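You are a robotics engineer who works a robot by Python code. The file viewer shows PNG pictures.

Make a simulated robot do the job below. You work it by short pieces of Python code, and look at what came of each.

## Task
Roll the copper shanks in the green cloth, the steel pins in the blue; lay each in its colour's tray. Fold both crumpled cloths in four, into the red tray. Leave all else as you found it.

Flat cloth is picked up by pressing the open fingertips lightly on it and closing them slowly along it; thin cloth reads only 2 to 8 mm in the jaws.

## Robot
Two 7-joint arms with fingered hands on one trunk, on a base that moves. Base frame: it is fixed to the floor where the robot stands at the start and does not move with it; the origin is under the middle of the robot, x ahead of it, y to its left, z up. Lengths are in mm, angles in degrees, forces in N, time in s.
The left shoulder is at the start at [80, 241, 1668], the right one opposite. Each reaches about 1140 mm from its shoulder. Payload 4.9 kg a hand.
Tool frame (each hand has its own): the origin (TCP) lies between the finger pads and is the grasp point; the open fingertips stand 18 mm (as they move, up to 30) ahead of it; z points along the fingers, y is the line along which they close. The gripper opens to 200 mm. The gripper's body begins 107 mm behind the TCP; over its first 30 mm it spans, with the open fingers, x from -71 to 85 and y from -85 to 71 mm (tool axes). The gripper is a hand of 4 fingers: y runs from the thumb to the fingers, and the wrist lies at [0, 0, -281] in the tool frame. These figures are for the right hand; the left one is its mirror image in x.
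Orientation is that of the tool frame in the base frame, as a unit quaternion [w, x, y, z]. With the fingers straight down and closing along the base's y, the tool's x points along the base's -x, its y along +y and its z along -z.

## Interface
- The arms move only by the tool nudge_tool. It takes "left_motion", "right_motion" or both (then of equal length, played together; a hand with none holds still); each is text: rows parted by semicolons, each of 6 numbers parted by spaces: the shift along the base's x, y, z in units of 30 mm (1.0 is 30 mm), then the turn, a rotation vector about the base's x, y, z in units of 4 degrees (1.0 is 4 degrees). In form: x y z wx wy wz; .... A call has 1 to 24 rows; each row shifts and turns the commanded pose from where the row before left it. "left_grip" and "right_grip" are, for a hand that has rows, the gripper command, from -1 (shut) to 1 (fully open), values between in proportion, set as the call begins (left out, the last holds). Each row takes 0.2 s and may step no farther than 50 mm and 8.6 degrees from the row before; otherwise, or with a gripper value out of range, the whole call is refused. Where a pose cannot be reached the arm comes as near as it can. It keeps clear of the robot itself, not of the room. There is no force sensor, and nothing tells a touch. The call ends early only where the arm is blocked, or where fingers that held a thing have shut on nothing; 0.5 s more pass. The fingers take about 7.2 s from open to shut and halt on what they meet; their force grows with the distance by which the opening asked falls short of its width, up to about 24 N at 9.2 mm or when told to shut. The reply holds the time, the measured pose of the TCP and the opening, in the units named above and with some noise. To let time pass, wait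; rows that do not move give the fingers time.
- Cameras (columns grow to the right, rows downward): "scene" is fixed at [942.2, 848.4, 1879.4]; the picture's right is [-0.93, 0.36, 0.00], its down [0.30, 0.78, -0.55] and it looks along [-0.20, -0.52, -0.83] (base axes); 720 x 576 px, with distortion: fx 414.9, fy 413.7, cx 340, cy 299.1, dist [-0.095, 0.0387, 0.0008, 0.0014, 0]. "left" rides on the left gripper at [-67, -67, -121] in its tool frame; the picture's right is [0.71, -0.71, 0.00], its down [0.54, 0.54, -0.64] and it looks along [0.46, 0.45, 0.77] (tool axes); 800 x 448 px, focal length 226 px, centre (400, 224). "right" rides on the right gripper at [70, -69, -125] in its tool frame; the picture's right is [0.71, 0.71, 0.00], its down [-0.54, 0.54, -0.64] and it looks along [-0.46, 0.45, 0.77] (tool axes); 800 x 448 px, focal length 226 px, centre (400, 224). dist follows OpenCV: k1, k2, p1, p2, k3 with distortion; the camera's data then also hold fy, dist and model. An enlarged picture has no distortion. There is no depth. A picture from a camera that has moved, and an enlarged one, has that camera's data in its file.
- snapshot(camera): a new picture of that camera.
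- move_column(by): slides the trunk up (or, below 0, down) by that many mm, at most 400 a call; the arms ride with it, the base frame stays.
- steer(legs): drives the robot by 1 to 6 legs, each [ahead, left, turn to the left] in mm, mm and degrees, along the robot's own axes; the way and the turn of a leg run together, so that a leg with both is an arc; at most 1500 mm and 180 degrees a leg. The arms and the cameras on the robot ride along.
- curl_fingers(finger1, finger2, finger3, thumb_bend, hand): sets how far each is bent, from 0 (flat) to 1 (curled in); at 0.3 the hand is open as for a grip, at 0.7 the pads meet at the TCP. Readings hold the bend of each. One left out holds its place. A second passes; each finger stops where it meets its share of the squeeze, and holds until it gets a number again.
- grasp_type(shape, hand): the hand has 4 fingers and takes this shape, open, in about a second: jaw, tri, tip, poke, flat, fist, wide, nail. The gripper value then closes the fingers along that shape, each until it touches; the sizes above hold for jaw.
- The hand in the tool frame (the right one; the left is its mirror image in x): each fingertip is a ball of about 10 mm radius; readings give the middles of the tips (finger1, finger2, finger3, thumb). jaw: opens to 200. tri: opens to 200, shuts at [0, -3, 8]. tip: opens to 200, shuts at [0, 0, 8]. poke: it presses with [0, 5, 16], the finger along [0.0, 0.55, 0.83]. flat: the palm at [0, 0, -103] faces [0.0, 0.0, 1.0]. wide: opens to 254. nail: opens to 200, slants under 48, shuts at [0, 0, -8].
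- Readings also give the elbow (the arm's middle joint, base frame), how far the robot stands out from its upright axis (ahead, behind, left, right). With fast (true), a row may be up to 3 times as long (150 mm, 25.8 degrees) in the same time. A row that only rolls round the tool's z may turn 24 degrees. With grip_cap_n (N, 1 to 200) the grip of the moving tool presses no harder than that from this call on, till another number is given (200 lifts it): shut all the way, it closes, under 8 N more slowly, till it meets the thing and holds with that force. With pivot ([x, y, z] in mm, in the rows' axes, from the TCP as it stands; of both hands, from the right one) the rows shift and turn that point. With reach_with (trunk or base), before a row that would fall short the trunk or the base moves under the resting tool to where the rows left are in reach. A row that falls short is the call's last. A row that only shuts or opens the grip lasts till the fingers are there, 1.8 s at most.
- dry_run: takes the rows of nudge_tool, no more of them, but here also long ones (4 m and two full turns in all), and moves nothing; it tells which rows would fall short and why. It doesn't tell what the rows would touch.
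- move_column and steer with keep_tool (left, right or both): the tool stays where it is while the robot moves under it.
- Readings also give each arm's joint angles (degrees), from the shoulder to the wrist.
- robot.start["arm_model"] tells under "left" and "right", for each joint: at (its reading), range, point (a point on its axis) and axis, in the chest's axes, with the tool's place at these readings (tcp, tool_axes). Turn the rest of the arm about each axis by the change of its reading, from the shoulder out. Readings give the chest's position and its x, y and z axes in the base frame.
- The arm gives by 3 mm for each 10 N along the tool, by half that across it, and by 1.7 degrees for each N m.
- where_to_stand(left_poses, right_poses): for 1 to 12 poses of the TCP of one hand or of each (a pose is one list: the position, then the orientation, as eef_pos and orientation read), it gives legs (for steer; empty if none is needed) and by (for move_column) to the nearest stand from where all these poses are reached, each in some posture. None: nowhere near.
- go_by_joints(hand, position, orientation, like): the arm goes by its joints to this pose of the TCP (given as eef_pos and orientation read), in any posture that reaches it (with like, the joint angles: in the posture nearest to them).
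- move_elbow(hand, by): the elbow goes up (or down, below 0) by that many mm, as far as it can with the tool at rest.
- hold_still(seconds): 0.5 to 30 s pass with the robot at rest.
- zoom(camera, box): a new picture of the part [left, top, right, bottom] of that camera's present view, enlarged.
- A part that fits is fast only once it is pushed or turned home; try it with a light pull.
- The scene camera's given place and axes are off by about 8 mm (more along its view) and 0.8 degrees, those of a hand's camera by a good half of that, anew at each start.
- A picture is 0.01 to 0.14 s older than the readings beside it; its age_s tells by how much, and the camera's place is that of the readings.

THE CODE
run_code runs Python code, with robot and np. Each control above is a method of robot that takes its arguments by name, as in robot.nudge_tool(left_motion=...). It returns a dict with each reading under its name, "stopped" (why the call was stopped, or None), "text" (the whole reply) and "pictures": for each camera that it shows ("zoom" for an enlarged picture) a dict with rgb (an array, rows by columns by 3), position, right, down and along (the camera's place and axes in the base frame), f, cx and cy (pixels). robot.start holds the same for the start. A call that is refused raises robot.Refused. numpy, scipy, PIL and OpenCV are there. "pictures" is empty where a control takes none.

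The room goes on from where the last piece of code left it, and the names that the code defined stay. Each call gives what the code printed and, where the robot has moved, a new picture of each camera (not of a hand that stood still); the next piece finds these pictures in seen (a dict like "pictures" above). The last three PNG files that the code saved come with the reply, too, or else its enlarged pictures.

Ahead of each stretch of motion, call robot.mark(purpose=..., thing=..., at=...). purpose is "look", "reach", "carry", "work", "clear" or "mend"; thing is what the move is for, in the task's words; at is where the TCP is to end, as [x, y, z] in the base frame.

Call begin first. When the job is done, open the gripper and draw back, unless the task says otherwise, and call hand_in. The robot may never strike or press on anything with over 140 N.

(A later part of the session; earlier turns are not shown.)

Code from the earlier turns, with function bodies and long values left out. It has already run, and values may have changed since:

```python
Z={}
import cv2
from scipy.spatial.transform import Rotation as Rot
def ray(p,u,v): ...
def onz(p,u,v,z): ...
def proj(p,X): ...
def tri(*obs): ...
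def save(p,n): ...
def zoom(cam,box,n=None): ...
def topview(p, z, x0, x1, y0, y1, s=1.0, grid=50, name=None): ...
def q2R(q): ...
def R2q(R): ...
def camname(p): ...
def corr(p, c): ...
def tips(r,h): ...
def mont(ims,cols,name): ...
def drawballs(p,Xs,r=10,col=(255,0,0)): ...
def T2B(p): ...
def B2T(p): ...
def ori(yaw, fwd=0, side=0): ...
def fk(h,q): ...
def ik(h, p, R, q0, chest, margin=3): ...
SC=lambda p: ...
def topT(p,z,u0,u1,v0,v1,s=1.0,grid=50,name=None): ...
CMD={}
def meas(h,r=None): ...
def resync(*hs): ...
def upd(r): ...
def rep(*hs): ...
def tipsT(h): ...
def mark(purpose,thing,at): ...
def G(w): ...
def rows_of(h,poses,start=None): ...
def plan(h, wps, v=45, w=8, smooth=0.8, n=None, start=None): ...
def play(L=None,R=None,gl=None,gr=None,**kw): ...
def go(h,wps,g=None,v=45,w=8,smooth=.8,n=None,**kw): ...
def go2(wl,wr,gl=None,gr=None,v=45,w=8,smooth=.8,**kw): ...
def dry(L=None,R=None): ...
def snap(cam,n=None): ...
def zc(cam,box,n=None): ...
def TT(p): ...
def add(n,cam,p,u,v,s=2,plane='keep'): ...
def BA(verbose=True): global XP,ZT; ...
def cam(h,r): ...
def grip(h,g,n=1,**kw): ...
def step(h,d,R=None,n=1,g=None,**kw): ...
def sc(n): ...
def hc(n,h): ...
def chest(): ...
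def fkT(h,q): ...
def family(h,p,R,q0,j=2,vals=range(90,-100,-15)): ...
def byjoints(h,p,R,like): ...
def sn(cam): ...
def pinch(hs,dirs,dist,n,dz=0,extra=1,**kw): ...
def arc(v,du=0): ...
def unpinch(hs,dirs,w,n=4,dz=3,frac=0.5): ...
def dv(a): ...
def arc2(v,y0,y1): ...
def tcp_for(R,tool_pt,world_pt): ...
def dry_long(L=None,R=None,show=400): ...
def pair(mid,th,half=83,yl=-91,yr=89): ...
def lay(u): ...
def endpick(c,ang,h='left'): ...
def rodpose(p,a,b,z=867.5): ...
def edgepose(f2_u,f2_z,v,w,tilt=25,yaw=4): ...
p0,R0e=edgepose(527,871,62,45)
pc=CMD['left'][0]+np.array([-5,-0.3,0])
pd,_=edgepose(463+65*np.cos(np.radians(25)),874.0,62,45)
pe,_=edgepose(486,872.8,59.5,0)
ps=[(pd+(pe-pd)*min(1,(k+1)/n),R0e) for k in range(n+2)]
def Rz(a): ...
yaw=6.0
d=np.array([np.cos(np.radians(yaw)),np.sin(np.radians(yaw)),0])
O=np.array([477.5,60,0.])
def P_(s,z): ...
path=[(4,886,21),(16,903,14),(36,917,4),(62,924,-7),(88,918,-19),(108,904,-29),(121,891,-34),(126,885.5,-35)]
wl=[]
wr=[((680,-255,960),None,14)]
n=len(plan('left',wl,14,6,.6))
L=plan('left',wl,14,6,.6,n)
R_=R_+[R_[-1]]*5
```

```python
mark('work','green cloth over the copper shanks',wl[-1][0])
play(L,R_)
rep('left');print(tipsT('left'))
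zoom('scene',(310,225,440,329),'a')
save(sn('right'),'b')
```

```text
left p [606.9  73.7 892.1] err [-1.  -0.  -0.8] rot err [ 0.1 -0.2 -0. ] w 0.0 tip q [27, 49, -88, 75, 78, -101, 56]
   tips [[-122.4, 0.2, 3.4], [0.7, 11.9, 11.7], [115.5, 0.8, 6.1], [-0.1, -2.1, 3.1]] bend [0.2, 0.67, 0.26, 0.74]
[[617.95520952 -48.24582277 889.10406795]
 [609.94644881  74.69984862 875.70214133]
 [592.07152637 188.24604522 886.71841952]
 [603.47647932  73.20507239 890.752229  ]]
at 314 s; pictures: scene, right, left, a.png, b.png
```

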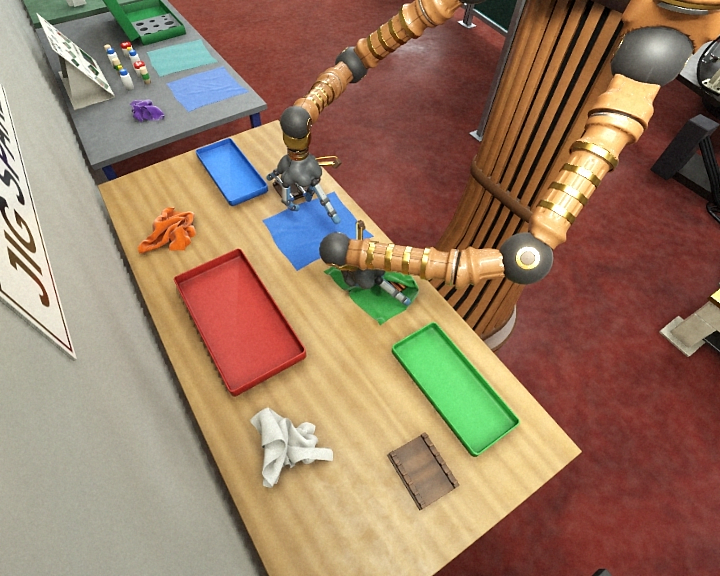

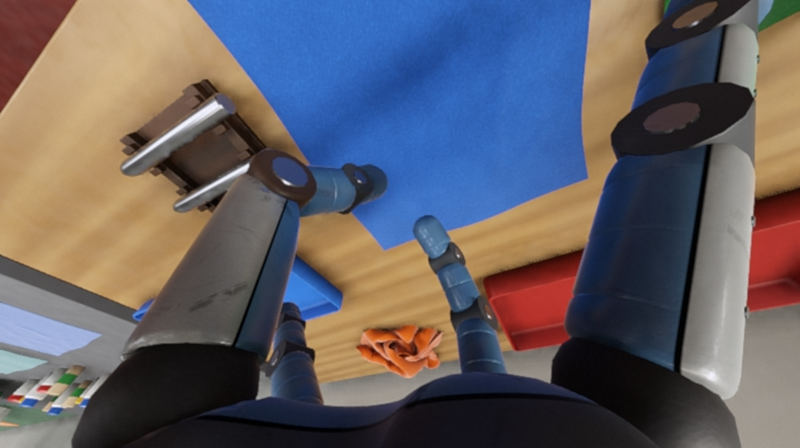

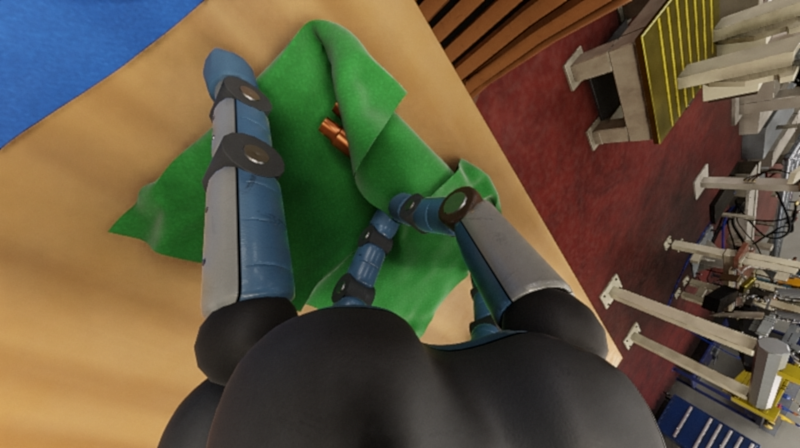

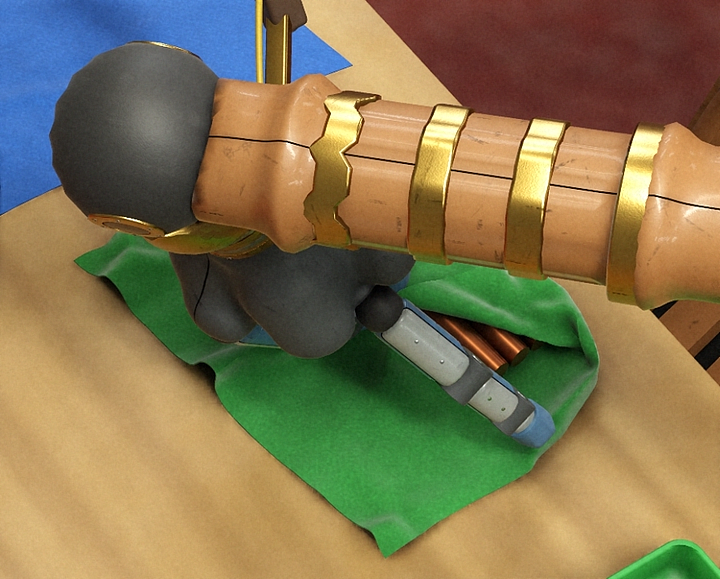

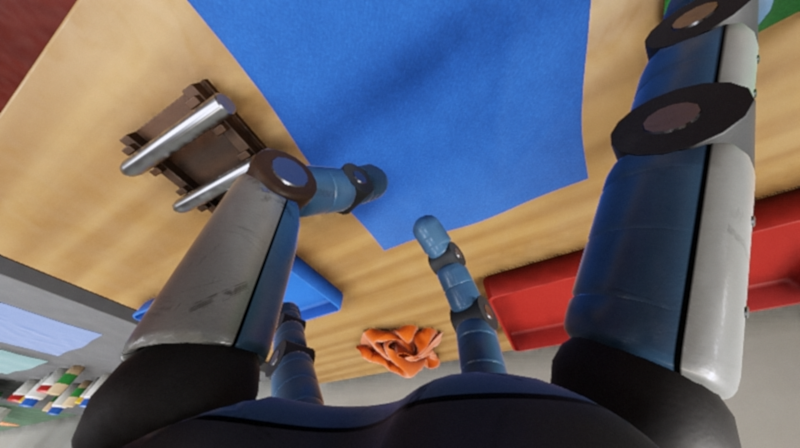

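```python
zoom('left',(230,0,630,300),'b')
zoom('scene',(370,255,430,303),'a')
pl=sn('left')
topview(pl,872,460,760,-100,240,2.2,50,'c')
```

```text
at 317 s; pictures: b.png, a.png, c.png
```

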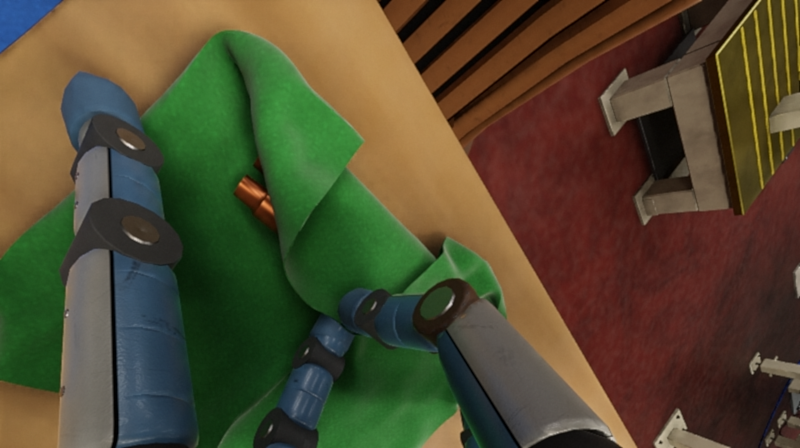

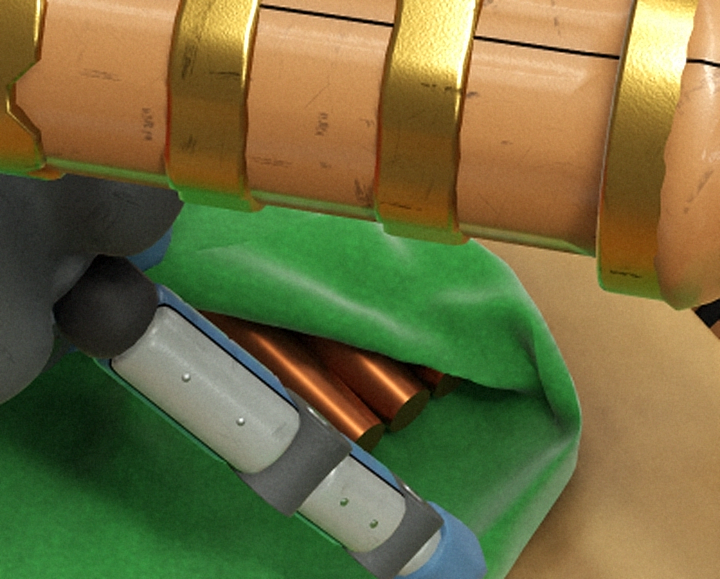

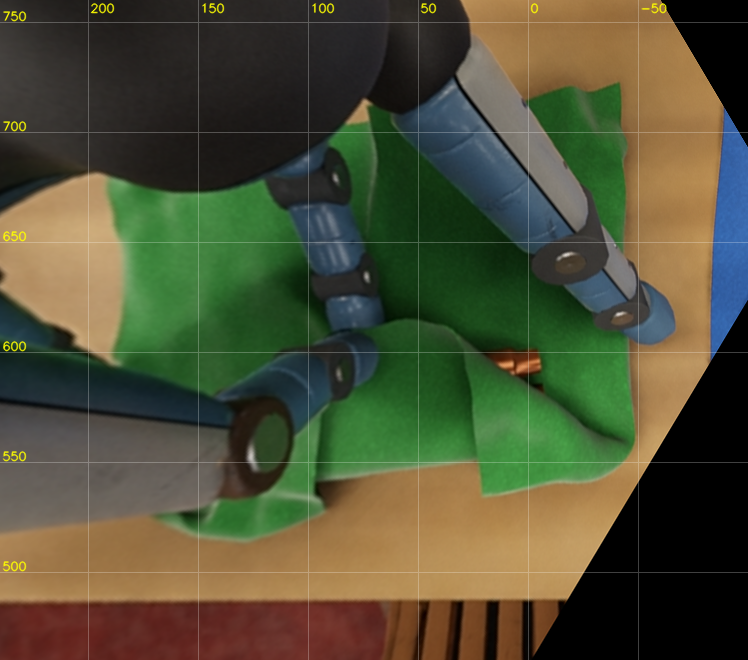

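```python
p,R=CMD['left']
mark('clear','green cloth flap',(545,110,950))
ps=[(p+np.array([2.0,0.2,2.6])*(k+1),R) for k in range(5)]
play(L=ps,gl=G(32))
R2=Rz(20)@ori(0,15)
go('left',[(p+np.array([26,3,26]),R,12),((600,90,950),Rz(12)@ori(0,-12),25),((520,110,955),R2,25)],g=G(45),w=7,smooth=.7)
rep('left')
zoom('scene',(320,225,440,321),'a')
save(sn('left'),'b')
topview(sc('a'),875,460,760,-100,240,2.2,50,'c')
```

```text
left p [518.5 111.3 954.7] err [-1.5  1.3 -0.3] rot err [-0.2 -0.2  0.1] w 43.5 tip q [52, 49, -120, 130, 26, -102, 103]
   tips [[-146.4, -0.1, -12.3], [0.1, 32.0, 8.6], [144.9, 0.2, -12.4], [-0.1, -32.1, 9.0]] bend [0.0, 0.61, 0.0, 0.62]
at 322 s; pictures: scene, left, a.png, b.png, c.png
```

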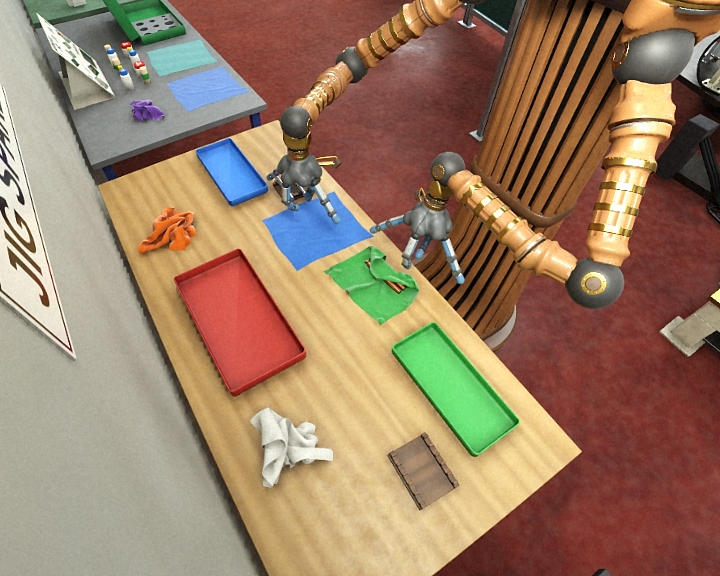

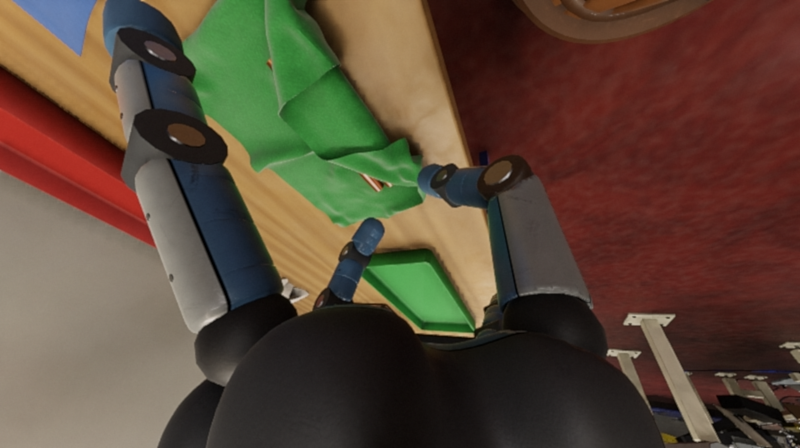

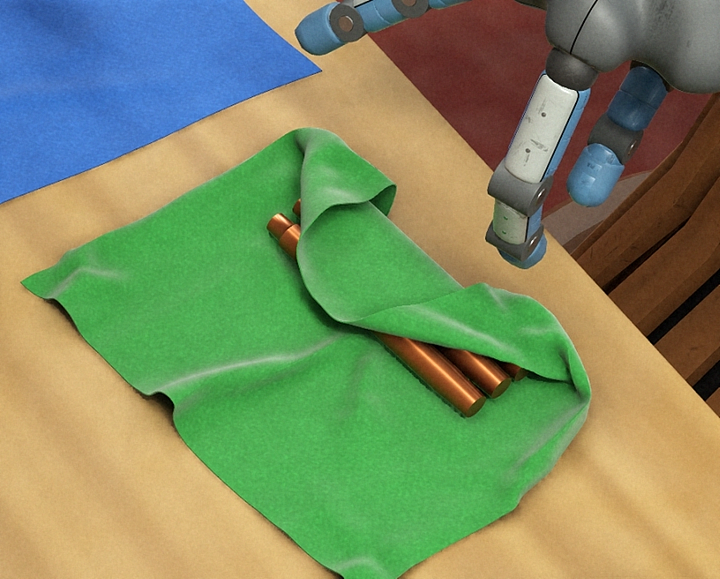

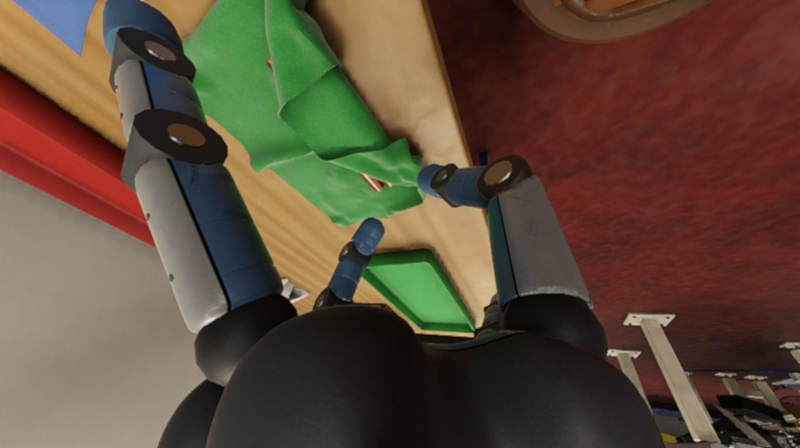

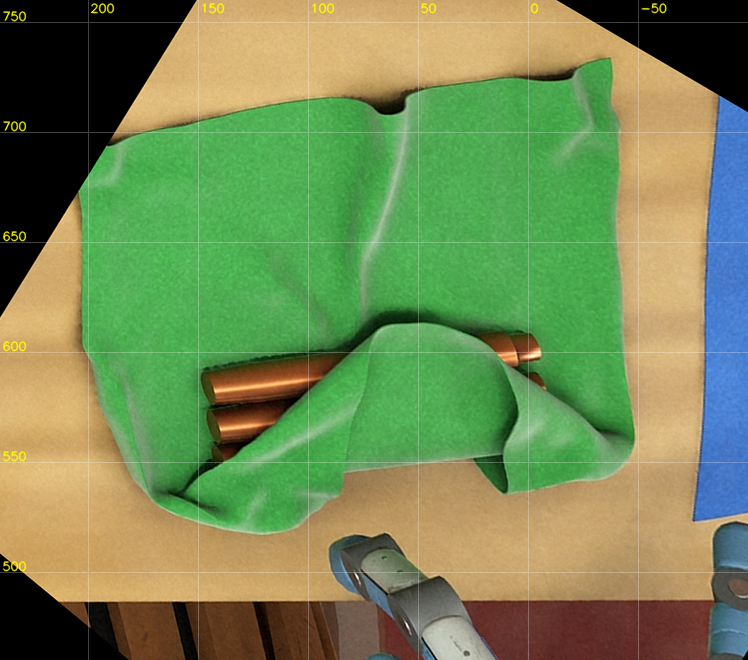

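```python
zoom('left',(255,0,455,220),'b')
zoom('scene',(362,240,424,290),'a')
print(Z['a']['rgb'].shape,Z['b']['rgb'].shape)
```

```text
(579, 720, 3) (448, 800, 3)
at 322 s; pictures: b.png, a.png
```

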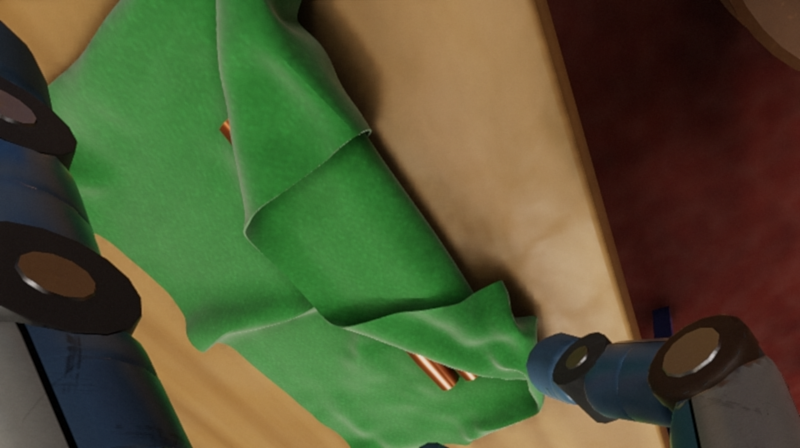

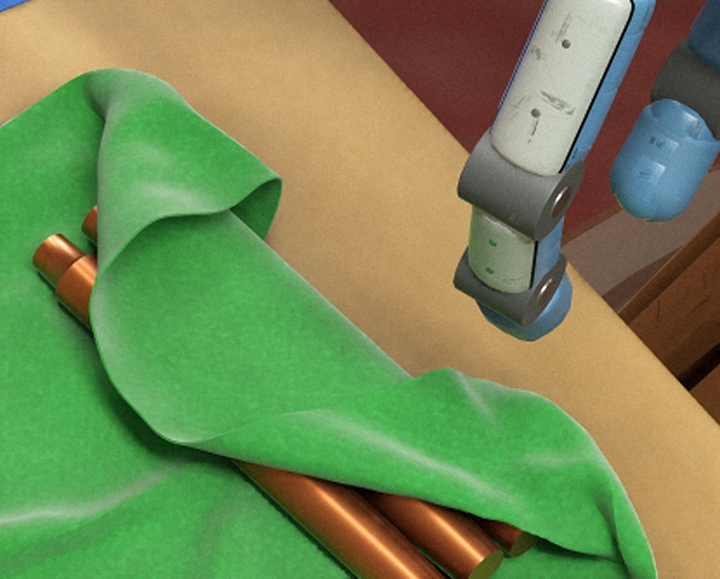

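```python
A=sc('a');B=hc('b','left')
for nm,a,b in [('R apex',(281,180),(370,131)),('R front',(100,272),(246,232)),('R mid',(165,216),(268,200)),('L c1',(448,368),(502,281)),('L c2',(545,395),(535,318)),('L front',(185,443),(345,327)),('L mid',(330,405),(450,307)),('rod3 end',(50,250),(225,128))]:
    print(nm,tri((A,*a),(B,*b)))
print(onz(A,265,238,863))
```

```text
R apex (array([539. ,  18.6, 883.2]), [2.7, 2.7])
R front (array([604.7,  26. , 895.6]), [1.7, 1.7])
R mid (array([581.7,  20.9, 899. ]), [0.9, 0.9])
L c1 (array([527. ,  89.1, 870.8]), [8.0, 8.0])
L c2 (array([515.7, 110.6, 876.9]), [5.3, 5.3])
L front (array([608.6,  79.9, 882.9]), [6.4, 6.4])
L mid (array([559.4,  88.2, 873.4]), [12.7, 12.7])
rod3 end (array([599.9,  -3.6, 871.2]), [0.5, 0.5])
[544.15911533  17.68684079 863.        ]
at 322 s; pictures: none, as the robot has not moved
```

```python
zoom('left',(345,115,445,215),'b');B=hc('b','left')
im=B['rgb'].copy()
for (x,y),c in [((448,368),(255,0,0)),((545,395),(255,255,0)),((413,379),(0,255,255)),((590,432),(255,0,255)),((500,386),(255,255,255))]:
    for z in (862,870,878,886):
        P=onz(A,x,y,z);q=proj(B,P[None])[0];cv2.circle(im,(int(q[0]),int(q[1])),3,c,-1);cv2.putText(im,str(z),(int(q[0])+4,int(q[1])),0,.35,c,1)
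    print((x,y),onz(A,x,y,870).round(1),onz(A,x,y,880).round(1))
save(im,'b')
```

```text
(448, 368) [532.4  83.2 870. ] [538.   88.7 880. ]
(545, 395) [516.  103.8 870. ] [521.8 109.1 880. ]
(413, 379) [542.4  81.3 870. ] [547.9  86.8 880. ]
(590, 432) [513.4 119.7 870. ] [519.2 124.8 880. ]
(500, 386) [524.3  95.2 870. ] [530.  100.6 880. ]
at 322 s; pictures: b.png
```

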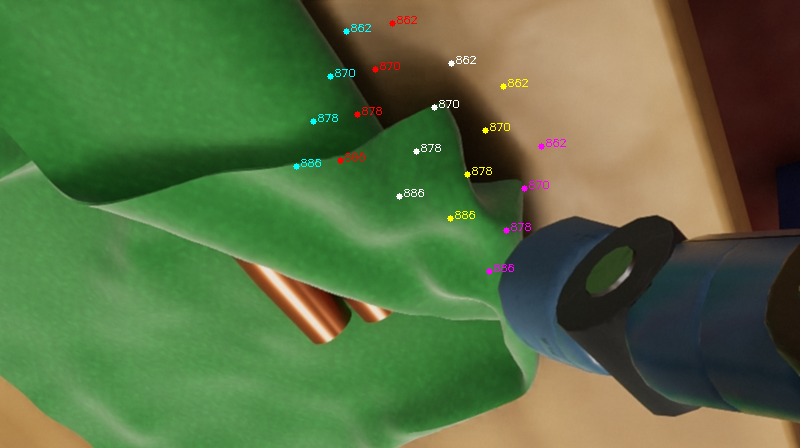

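```python
def Ry(yaw,tilt): return Rz(yaw)@ori(0,tilt)
def thumbpose(T,yaw,tilt,w):
    R=Ry(yaw,tilt);return tcp_for(R,(0,-(w/2+10),8),T),R
def ppose(P,yaw,tilt):
    R=Ry(yaw,tilt);return tcp_for(R,(0,0,9),P),R
yw,tl=78,30
a0=thumbpose((530,66,905),yw,tl,45);a1=thumbpose((531,70,872.5),yw,tl,45);a2=thumbpose((535,92,872.5),yw,tl,45)
a3=thumbpose((536,97,884),yw,tl,0)
wl=[(a0[0],a0[1],25),(a1[0],a1[1],12),(a2[0],a2[1],8)]
L=plan('left',wl,25,8,.45);print(len(L));dry(L)
print(robot.start['arm_model']['left'])
```

```text
14
every row is in reach
left fingertips at the last pose, as now bent (base frame): [[651.0, 214.0, 906.0], [505.0, 253.0, 904.0], [360.0, 217.0, 905.0], [505.0, 198.0, 871.0]]
{'at': [11.06, 16.7, 6.97, 98.87, -2.07, -115.41, 71.3], 'range': [[-107.0, 107.0], [-66.0, 124.0], [-147.0, 147.0], [2.0, 147.0], [-164.0, 164.0], [-115.0, 115.0], [-172.0, 172.0]], 'point': [[73.3, 243.1, 110.4], [73.7, 242.9, 0.1], [112.1, 250.2, -128.2], [239.1, 279.6, -415.8], [369.4, 322.0, -396.0], [609.0, 403.4, -274.6], [609.4, 403.2, -344.6]], 'axis': [[-0.0037, 0.0012, 1.0], [0.1919, -0.9814, 0.0019], [-0.2856, -0.054, 0.9568], [0.3044, -0.9518, 0.0372], [-0.8538, -0.29, -0.4324], [0.3195, -0.9476, 0.0047], [-0.005, 0.0032, 1.0]], 'slides': [False, False, False, False, False, False, False], 'tcp': [610.4, 402.5, -555.3], 'tool_axes': [[-1.0, 0.0012, -0.005], [0.0013, 1.0, -0.0032], [0.005, -0.0032, -1.0]]}
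at 322 s; pictures: scene
```

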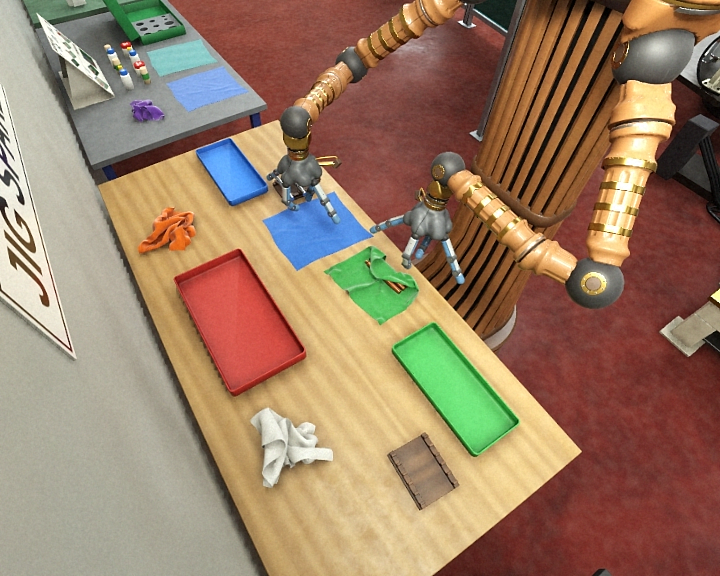

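```python
mark('mend','left corner of the green flap',a3[0])
play(L=L)
print(tipsT('left'))
zoom('left',(290,120,510,300),'b')
zoom('scene',(362,240,434,298),'a')
```

```text
[[678.63041501  79.03592328 906.32338372]
 [544.76700607 147.68780405 903.30228886]
 [395.2257498  140.55472741 905.71307534]
 [533.43449015  93.70450721 870.64669599]]
at 325 s; pictures: scene, left, b.png, a.png
```

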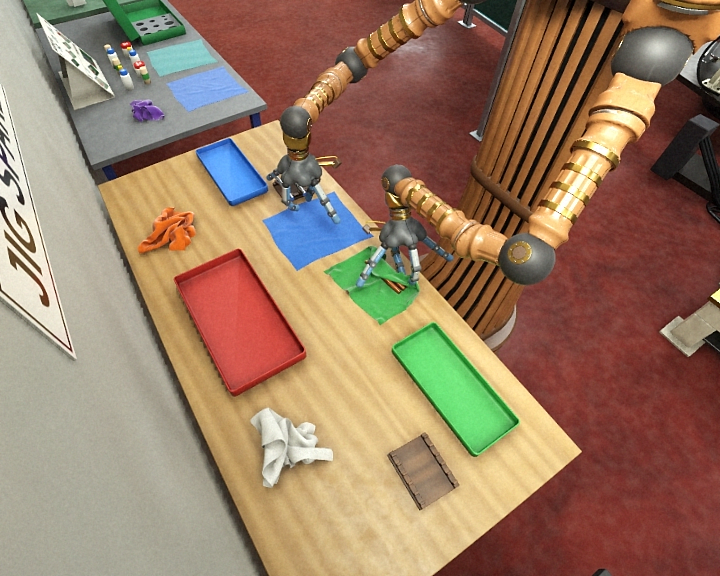

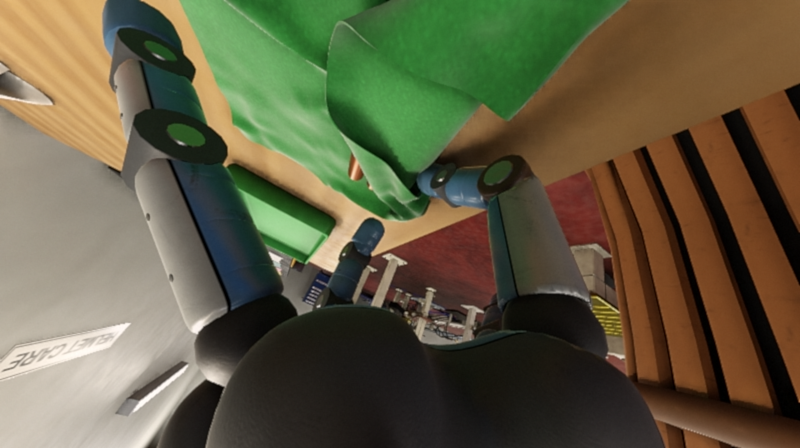

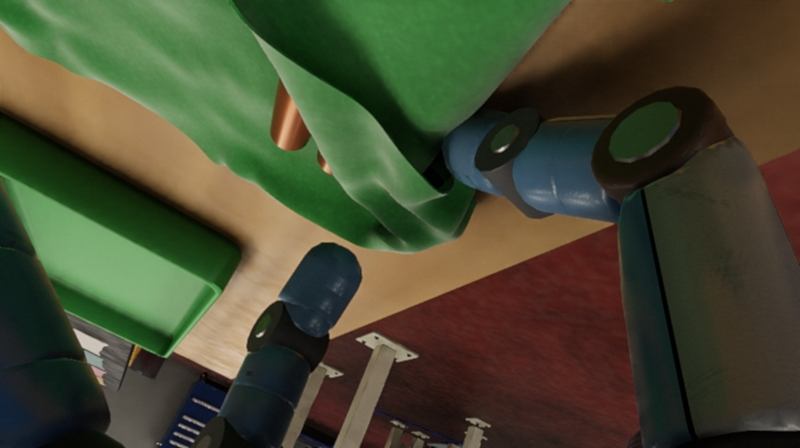

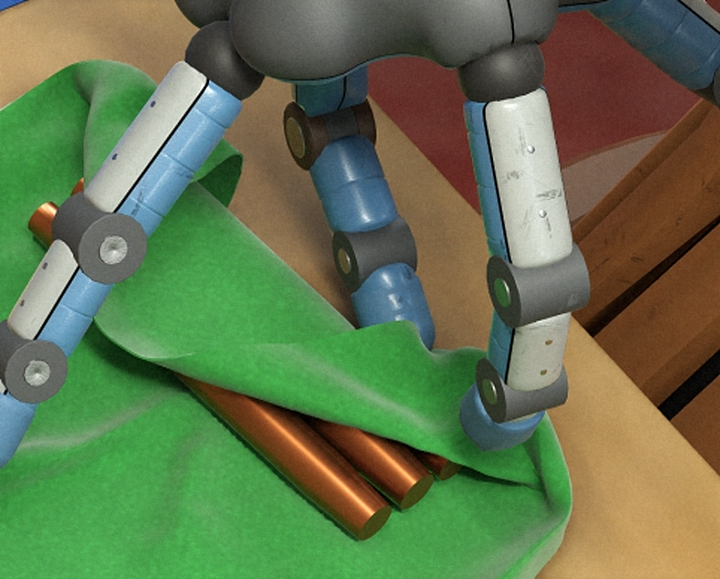

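```python
n=8
T0=np.array([535,92,872.5]);T1=np.array([539,102,887.])
ps=[]
for k in range(n+2):
    f=min(1,(k+1)/n); g=min(1,(k+1)/5)
    T=T0+(T1-T0)*np.array([g,g,f]);ps.append(thumbpose(T,yw,tl,45*(1-f)))
play(L=ps,gl=-1);rep('left')
zoom('left',(290,120,510,300),'b')
zoom('scene',(362,240,434,298),'a')
```

```text
left p [538.6 107.4 898. ] err [-1.4  0.9 -0.9] rot err [0.3 0.1 0. ] w 0.0 tip q [26, 52, -113, 106, 41, -112, 169]
   tips [[-115.4, 0.3, 6.2], [-0.7, 13.4, 12.4], [115.9, -0.5, 7.0], [0.1, -4.5, 9.6]] bend [0.26, 0.67, 0.26, 0.7]
at 330 s; pictures: scene, left, b.png, a.png
```

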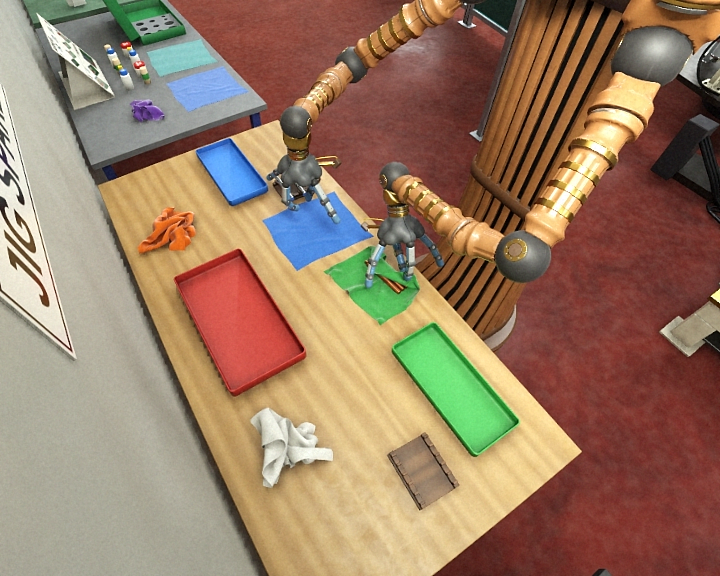

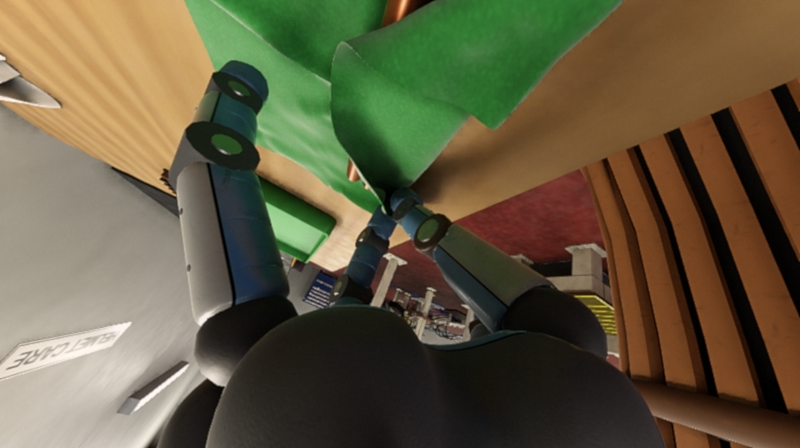

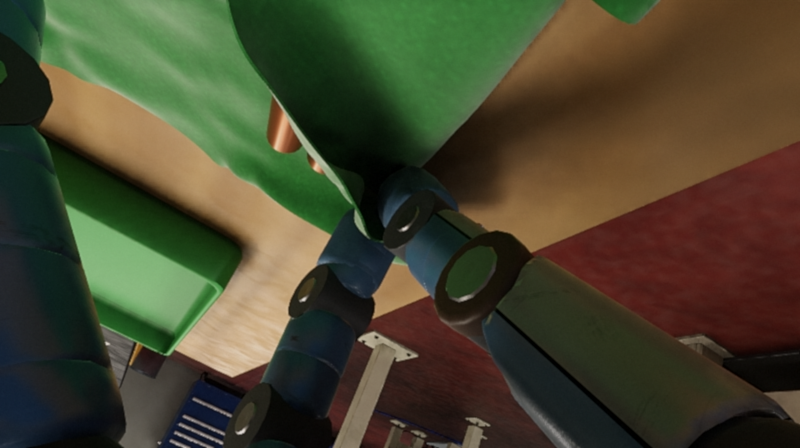

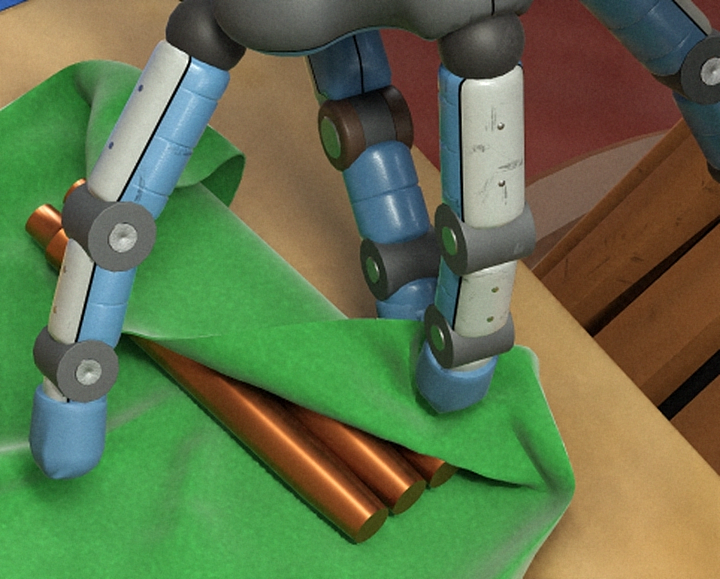

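```python
wl=[(*ppose((550,121,908),68,22),12),(*ppose((574,138,912),48,5),12),(*ppose((595,151,900),30,-14),12),(*ppose((604,155,887),22,-22),10)]
mark('mend','left corner of the green flap',wl[-1][0])
go('left',wl,v=12,w=7,smooth=.6);rep('left')
save(sn('left'),'b')
zoom('scene',(340,235,440,315),'a')
```

```text
left p [605.6 157.  894.8] err [-1.5  0.8 -0.5] rot err [-0.   0.1  0.3] w 0.0 tip q [44, 65, -112, 94, 84, -76, 76]
   tips [[-115.4, 0.3, 6.2], [2.0, 13.3, 12.1], [115.9, -0.5, 7.0], [0.1, -4.5, 9.6]] bend [0.26, 0.67, 0.26, 0.7]
at 334 s; pictures: scene, left, b.png, a.png
```

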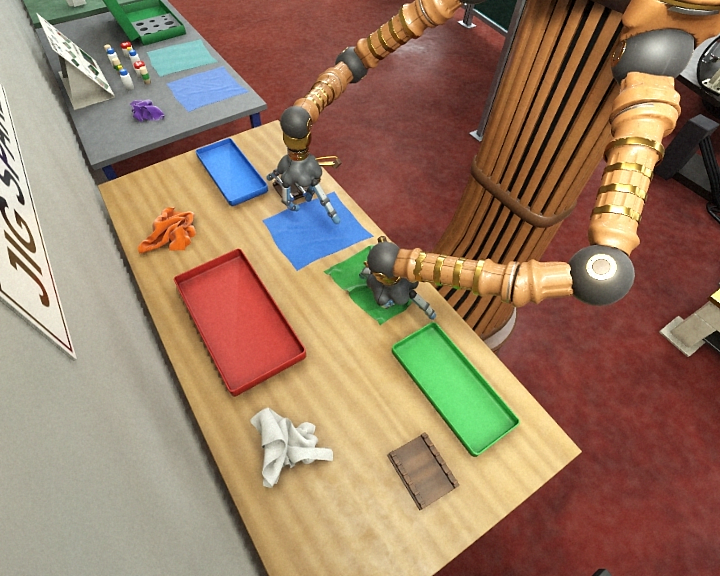

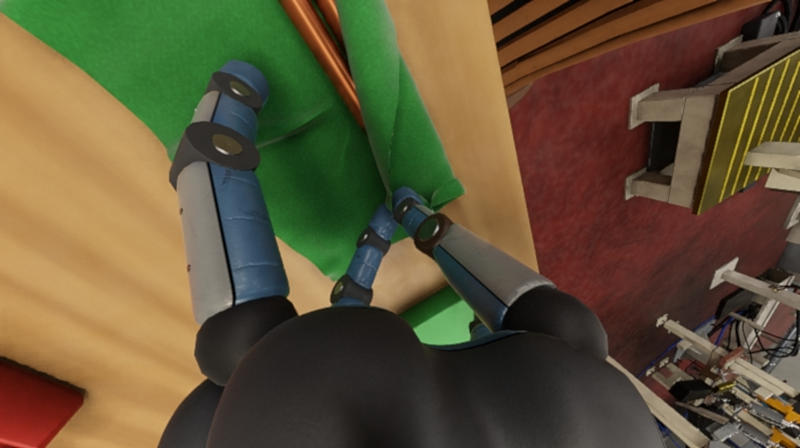

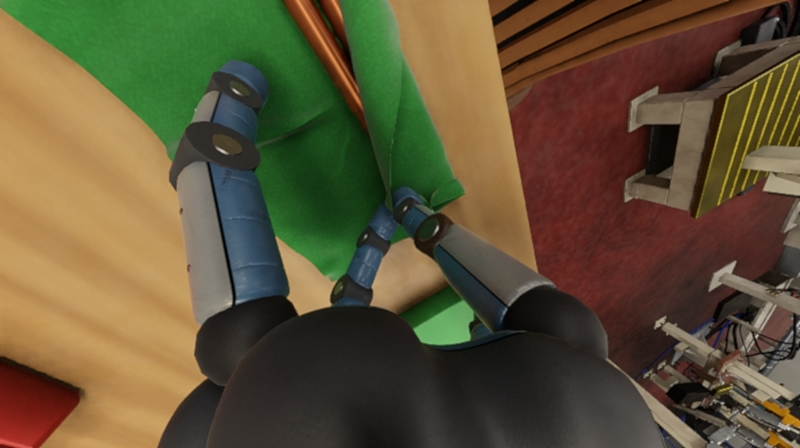

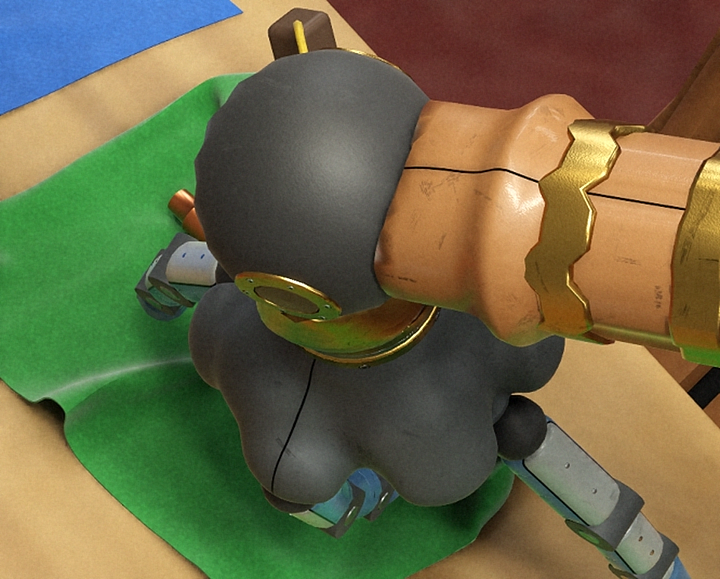

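```python
print(tipsT('left'))
pl=sn('left');pr=sn('right')
topview(pl,878,460,760,-100,240,2.2,50,'c')
zoom('left',(250,0,520,230),'b')
save(pr,'a')
```

```text
[[647.48361772  49.47047735 888.97366361]
 [612.04182292 161.82075136 878.58785064]
 [558.77233701 263.08467199 888.46915878]
 [598.36914674 154.16392685 887.5951235 ]]
at 335 s; pictures: c.png, b.png, a.png
```

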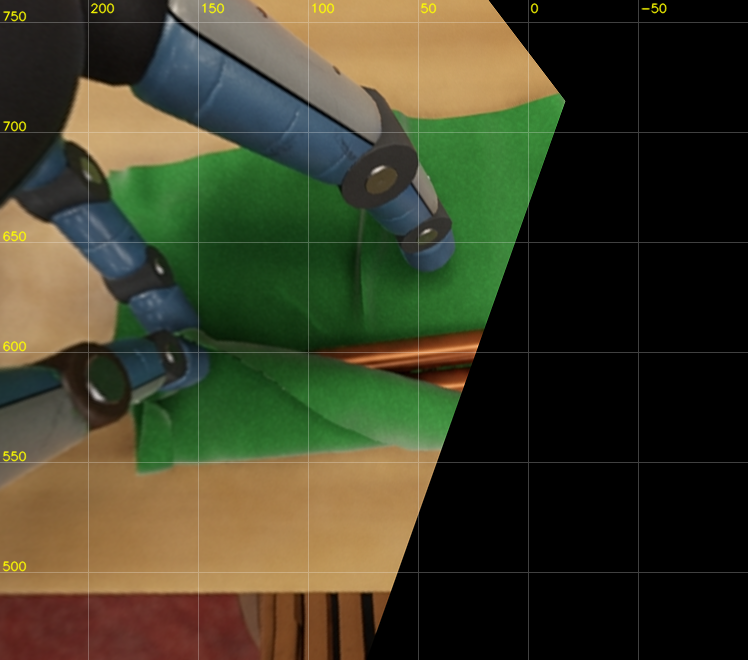

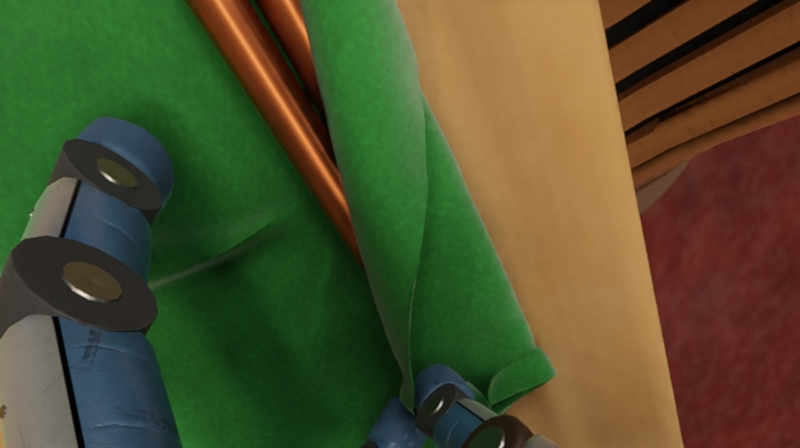

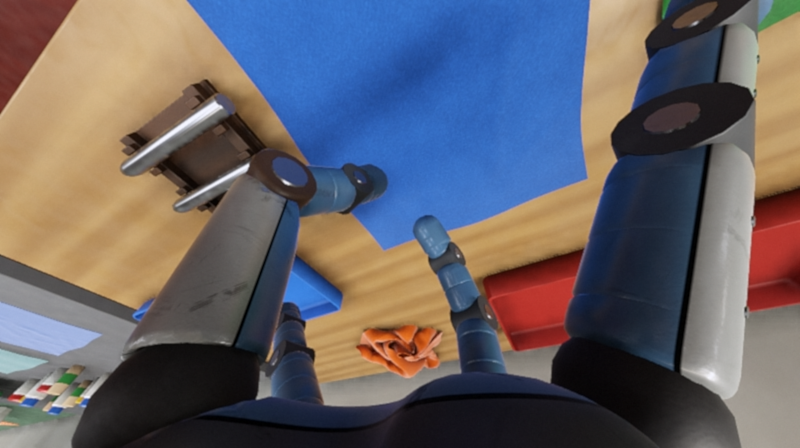

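```python
b0=thumbpose((498,4,900),15,28,45)
wr=[((570,-130,965),Ry(16,12),35),(b0[0]+np.array([0,-8,12]),b0[1],30),(b0[0],b0[1],15)]
R_=plan('right',wr,30,7,.7);print(len(R_));r=dry(None,R_)
mark('mend','right corner of the green flap',b0[0])
if 'every row' in r['text']:
    play(R=R_,gr=G(45),grip_cap_n=200);rep('right')
    zoom('right',(270,40,570,300),'b')
    zoom('scene',(350,235,420,291),'a')
```

```text
12
every row is in reach
right fingertips at the last pose, as now bent (base frame): [[440.0, 243.0, 933.0], [533.0, 128.0, 928.0], [569.0, -18.0, 935.0], [492.0, 107.0, 903.0]]
right p [522.2  11.3 922.6] err [0.1 0.8 0.3] rot err [-0.5 -0.  -0. ] w 45.3 tip q [70, 33, -134, 128, -1, -88, 57]
   tips [[144.2, -0.3, -12.0], [-0.3, 31.4, 7.8], [-146.5, -0.3, -13.4], [0.5, -31.7, 8.4]] bend [0.0, 0.61, 0.0, 0.61]
at 338 s; pictures: scene, right, b.png, a.png
```

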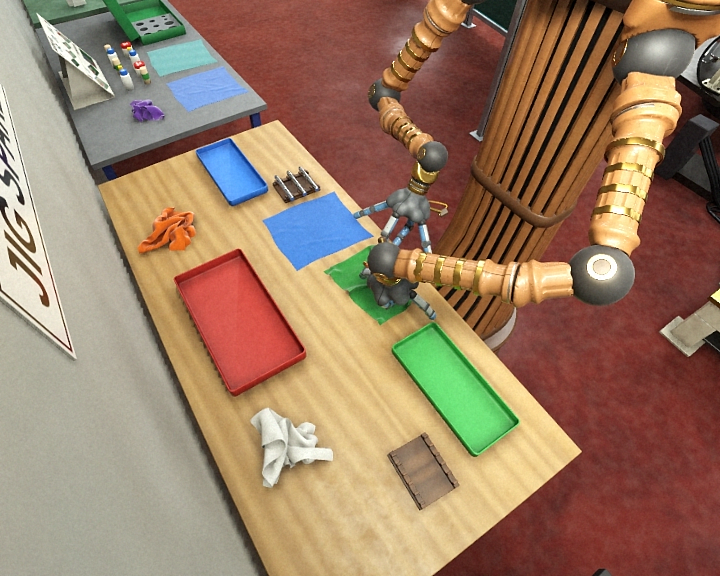

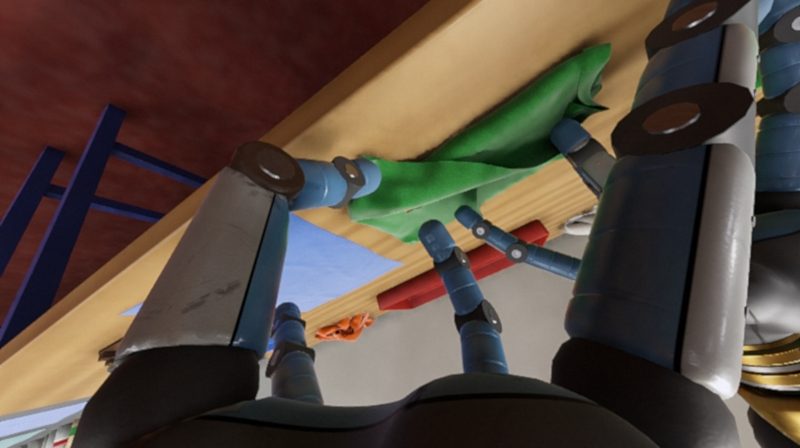

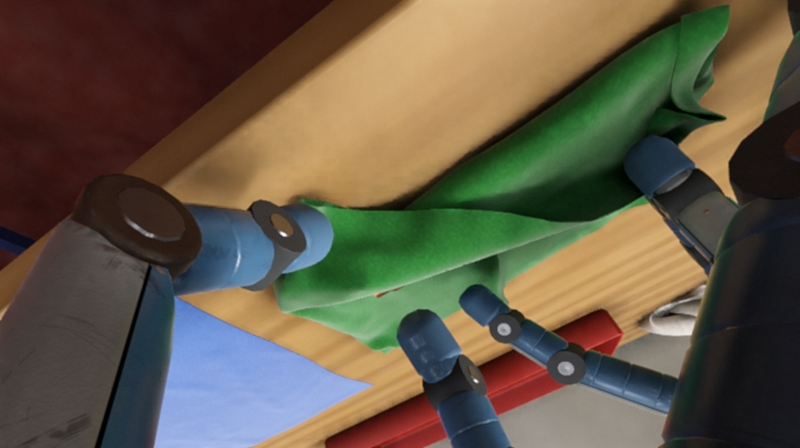

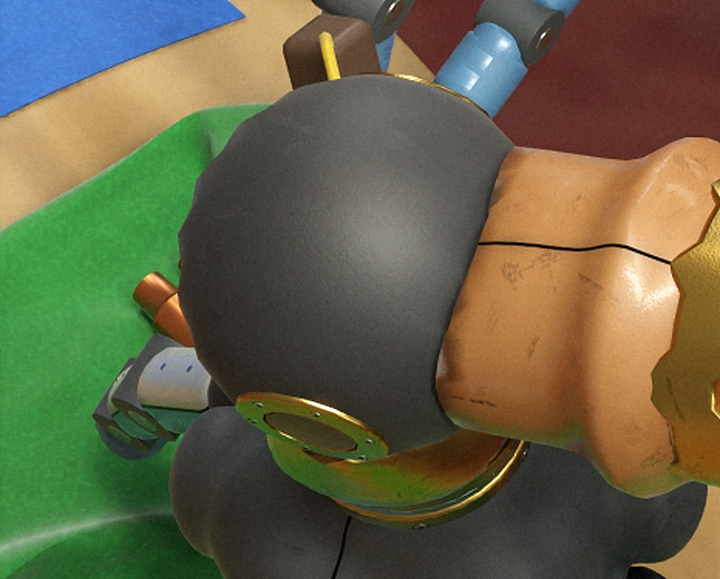

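```python
B=hc('b','right');zoom('left',(280,0,500,200),'l');Lc=hc('l','left')
im=Lc['rgb'].copy()
for (x,y),c in [((303,200),(255,0,0)),((350,208),(255,255,0)),((400,209),(0,255,255)),((450,208),(255,0,255)),((500,212),(255,255,255))]:
    for z in (863,870,878,886,894):
        P=onz(B,x,y,z);q=proj(Lc,P[None])[0];cv2.circle(im,(int(q[0]),int(q[1])),3,c,-1);cv2.putText(im,str(z),(int(q[0])+4,int(q[1])),0,.35,c,1)
    print((x,y),[onz(B,x,y,z).round(0).tolist() for z in (863,875,886)])
save(im,'l')
topview(B,872,460,680,-100,200,2.4,50,'c')
```

```text
(303, 200) [[517.0, 3.0, 863.0], [506.0, 7.0, 875.0], [496.0, 10.0, 886.0]]
(350, 208) [[538.0, 17.0, 863.0], [525.0, 20.0, 875.0], [513.0, 22.0, 886.0]]
(400, 209) [[558.0, 37.0, 863.0], [544.0, 38.0, 875.0], [530.0, 39.0, 886.0]]
(450, 208) [[580.0, 61.0, 863.0], [564.0, 59.0, 875.0], [548.0, 58.0, 886.0]]
(500, 212) [[610.0, 86.0, 863.0], [590.0, 83.0, 875.0], [573.0, 79.0, 886.0]]
at 338 s; pictures: l.png, c.png
```

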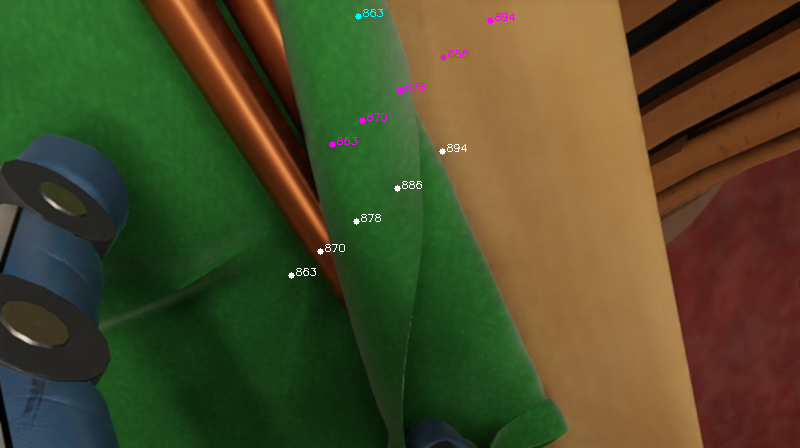

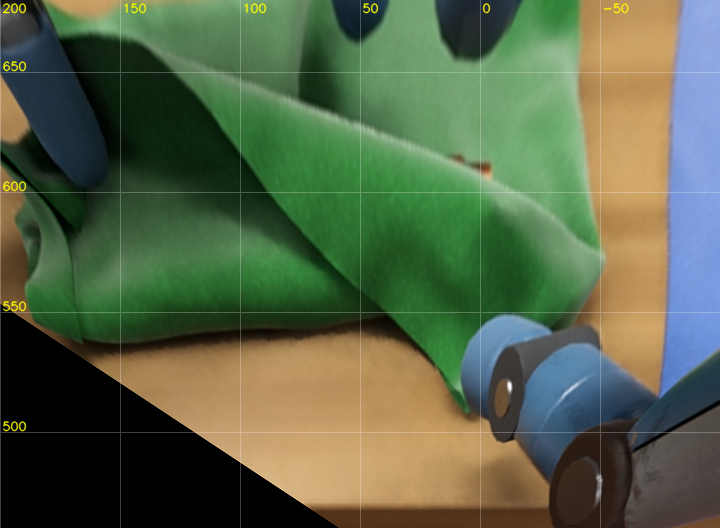

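```python
c0=thumbpose((522,4,880),14,24,33);c1=thumbpose((523,4,870.4),14,24,33);c2=thumbpose((501,4,870.4),14,20,33);c3=thumbpose((494,4,870.4),14,0,33)
mark('mend','right corner of the green flap',c3[0])
go('right',[(*c0,12),(*c1,5),(*c2,6),(*c3,6)],g=G(33),w=6,smooth=.35)
rep('right');print(tipsT('right'))
zoom('right',(270,60,570,300),'b')
```

```text
right p [520.2  12.  880.4] err [0.5 1.6 2. ] rot err [-0.1  0.1  0.2] w 33.1 tip q [58, 18, -105, 112, 18, -107, 39]
   tips [[144.8, 0.0, -13.1], [0.1, 26.6, 8.9], [-146.5, -0.3, -13.4], [-0.5, -26.2, 8.3]] bend [0.0, 0.64, 0.0, 0.63]
[[ 484.76936587  152.38423873  893.34597345]
 [ 545.9854162    18.58205341  871.45487059]
 [ 555.85934515 -130.10772994  893.95628957]
 [ 494.94304872    5.06315685  872.14491191]]
at 341 s; pictures: scene, right, b.png
```

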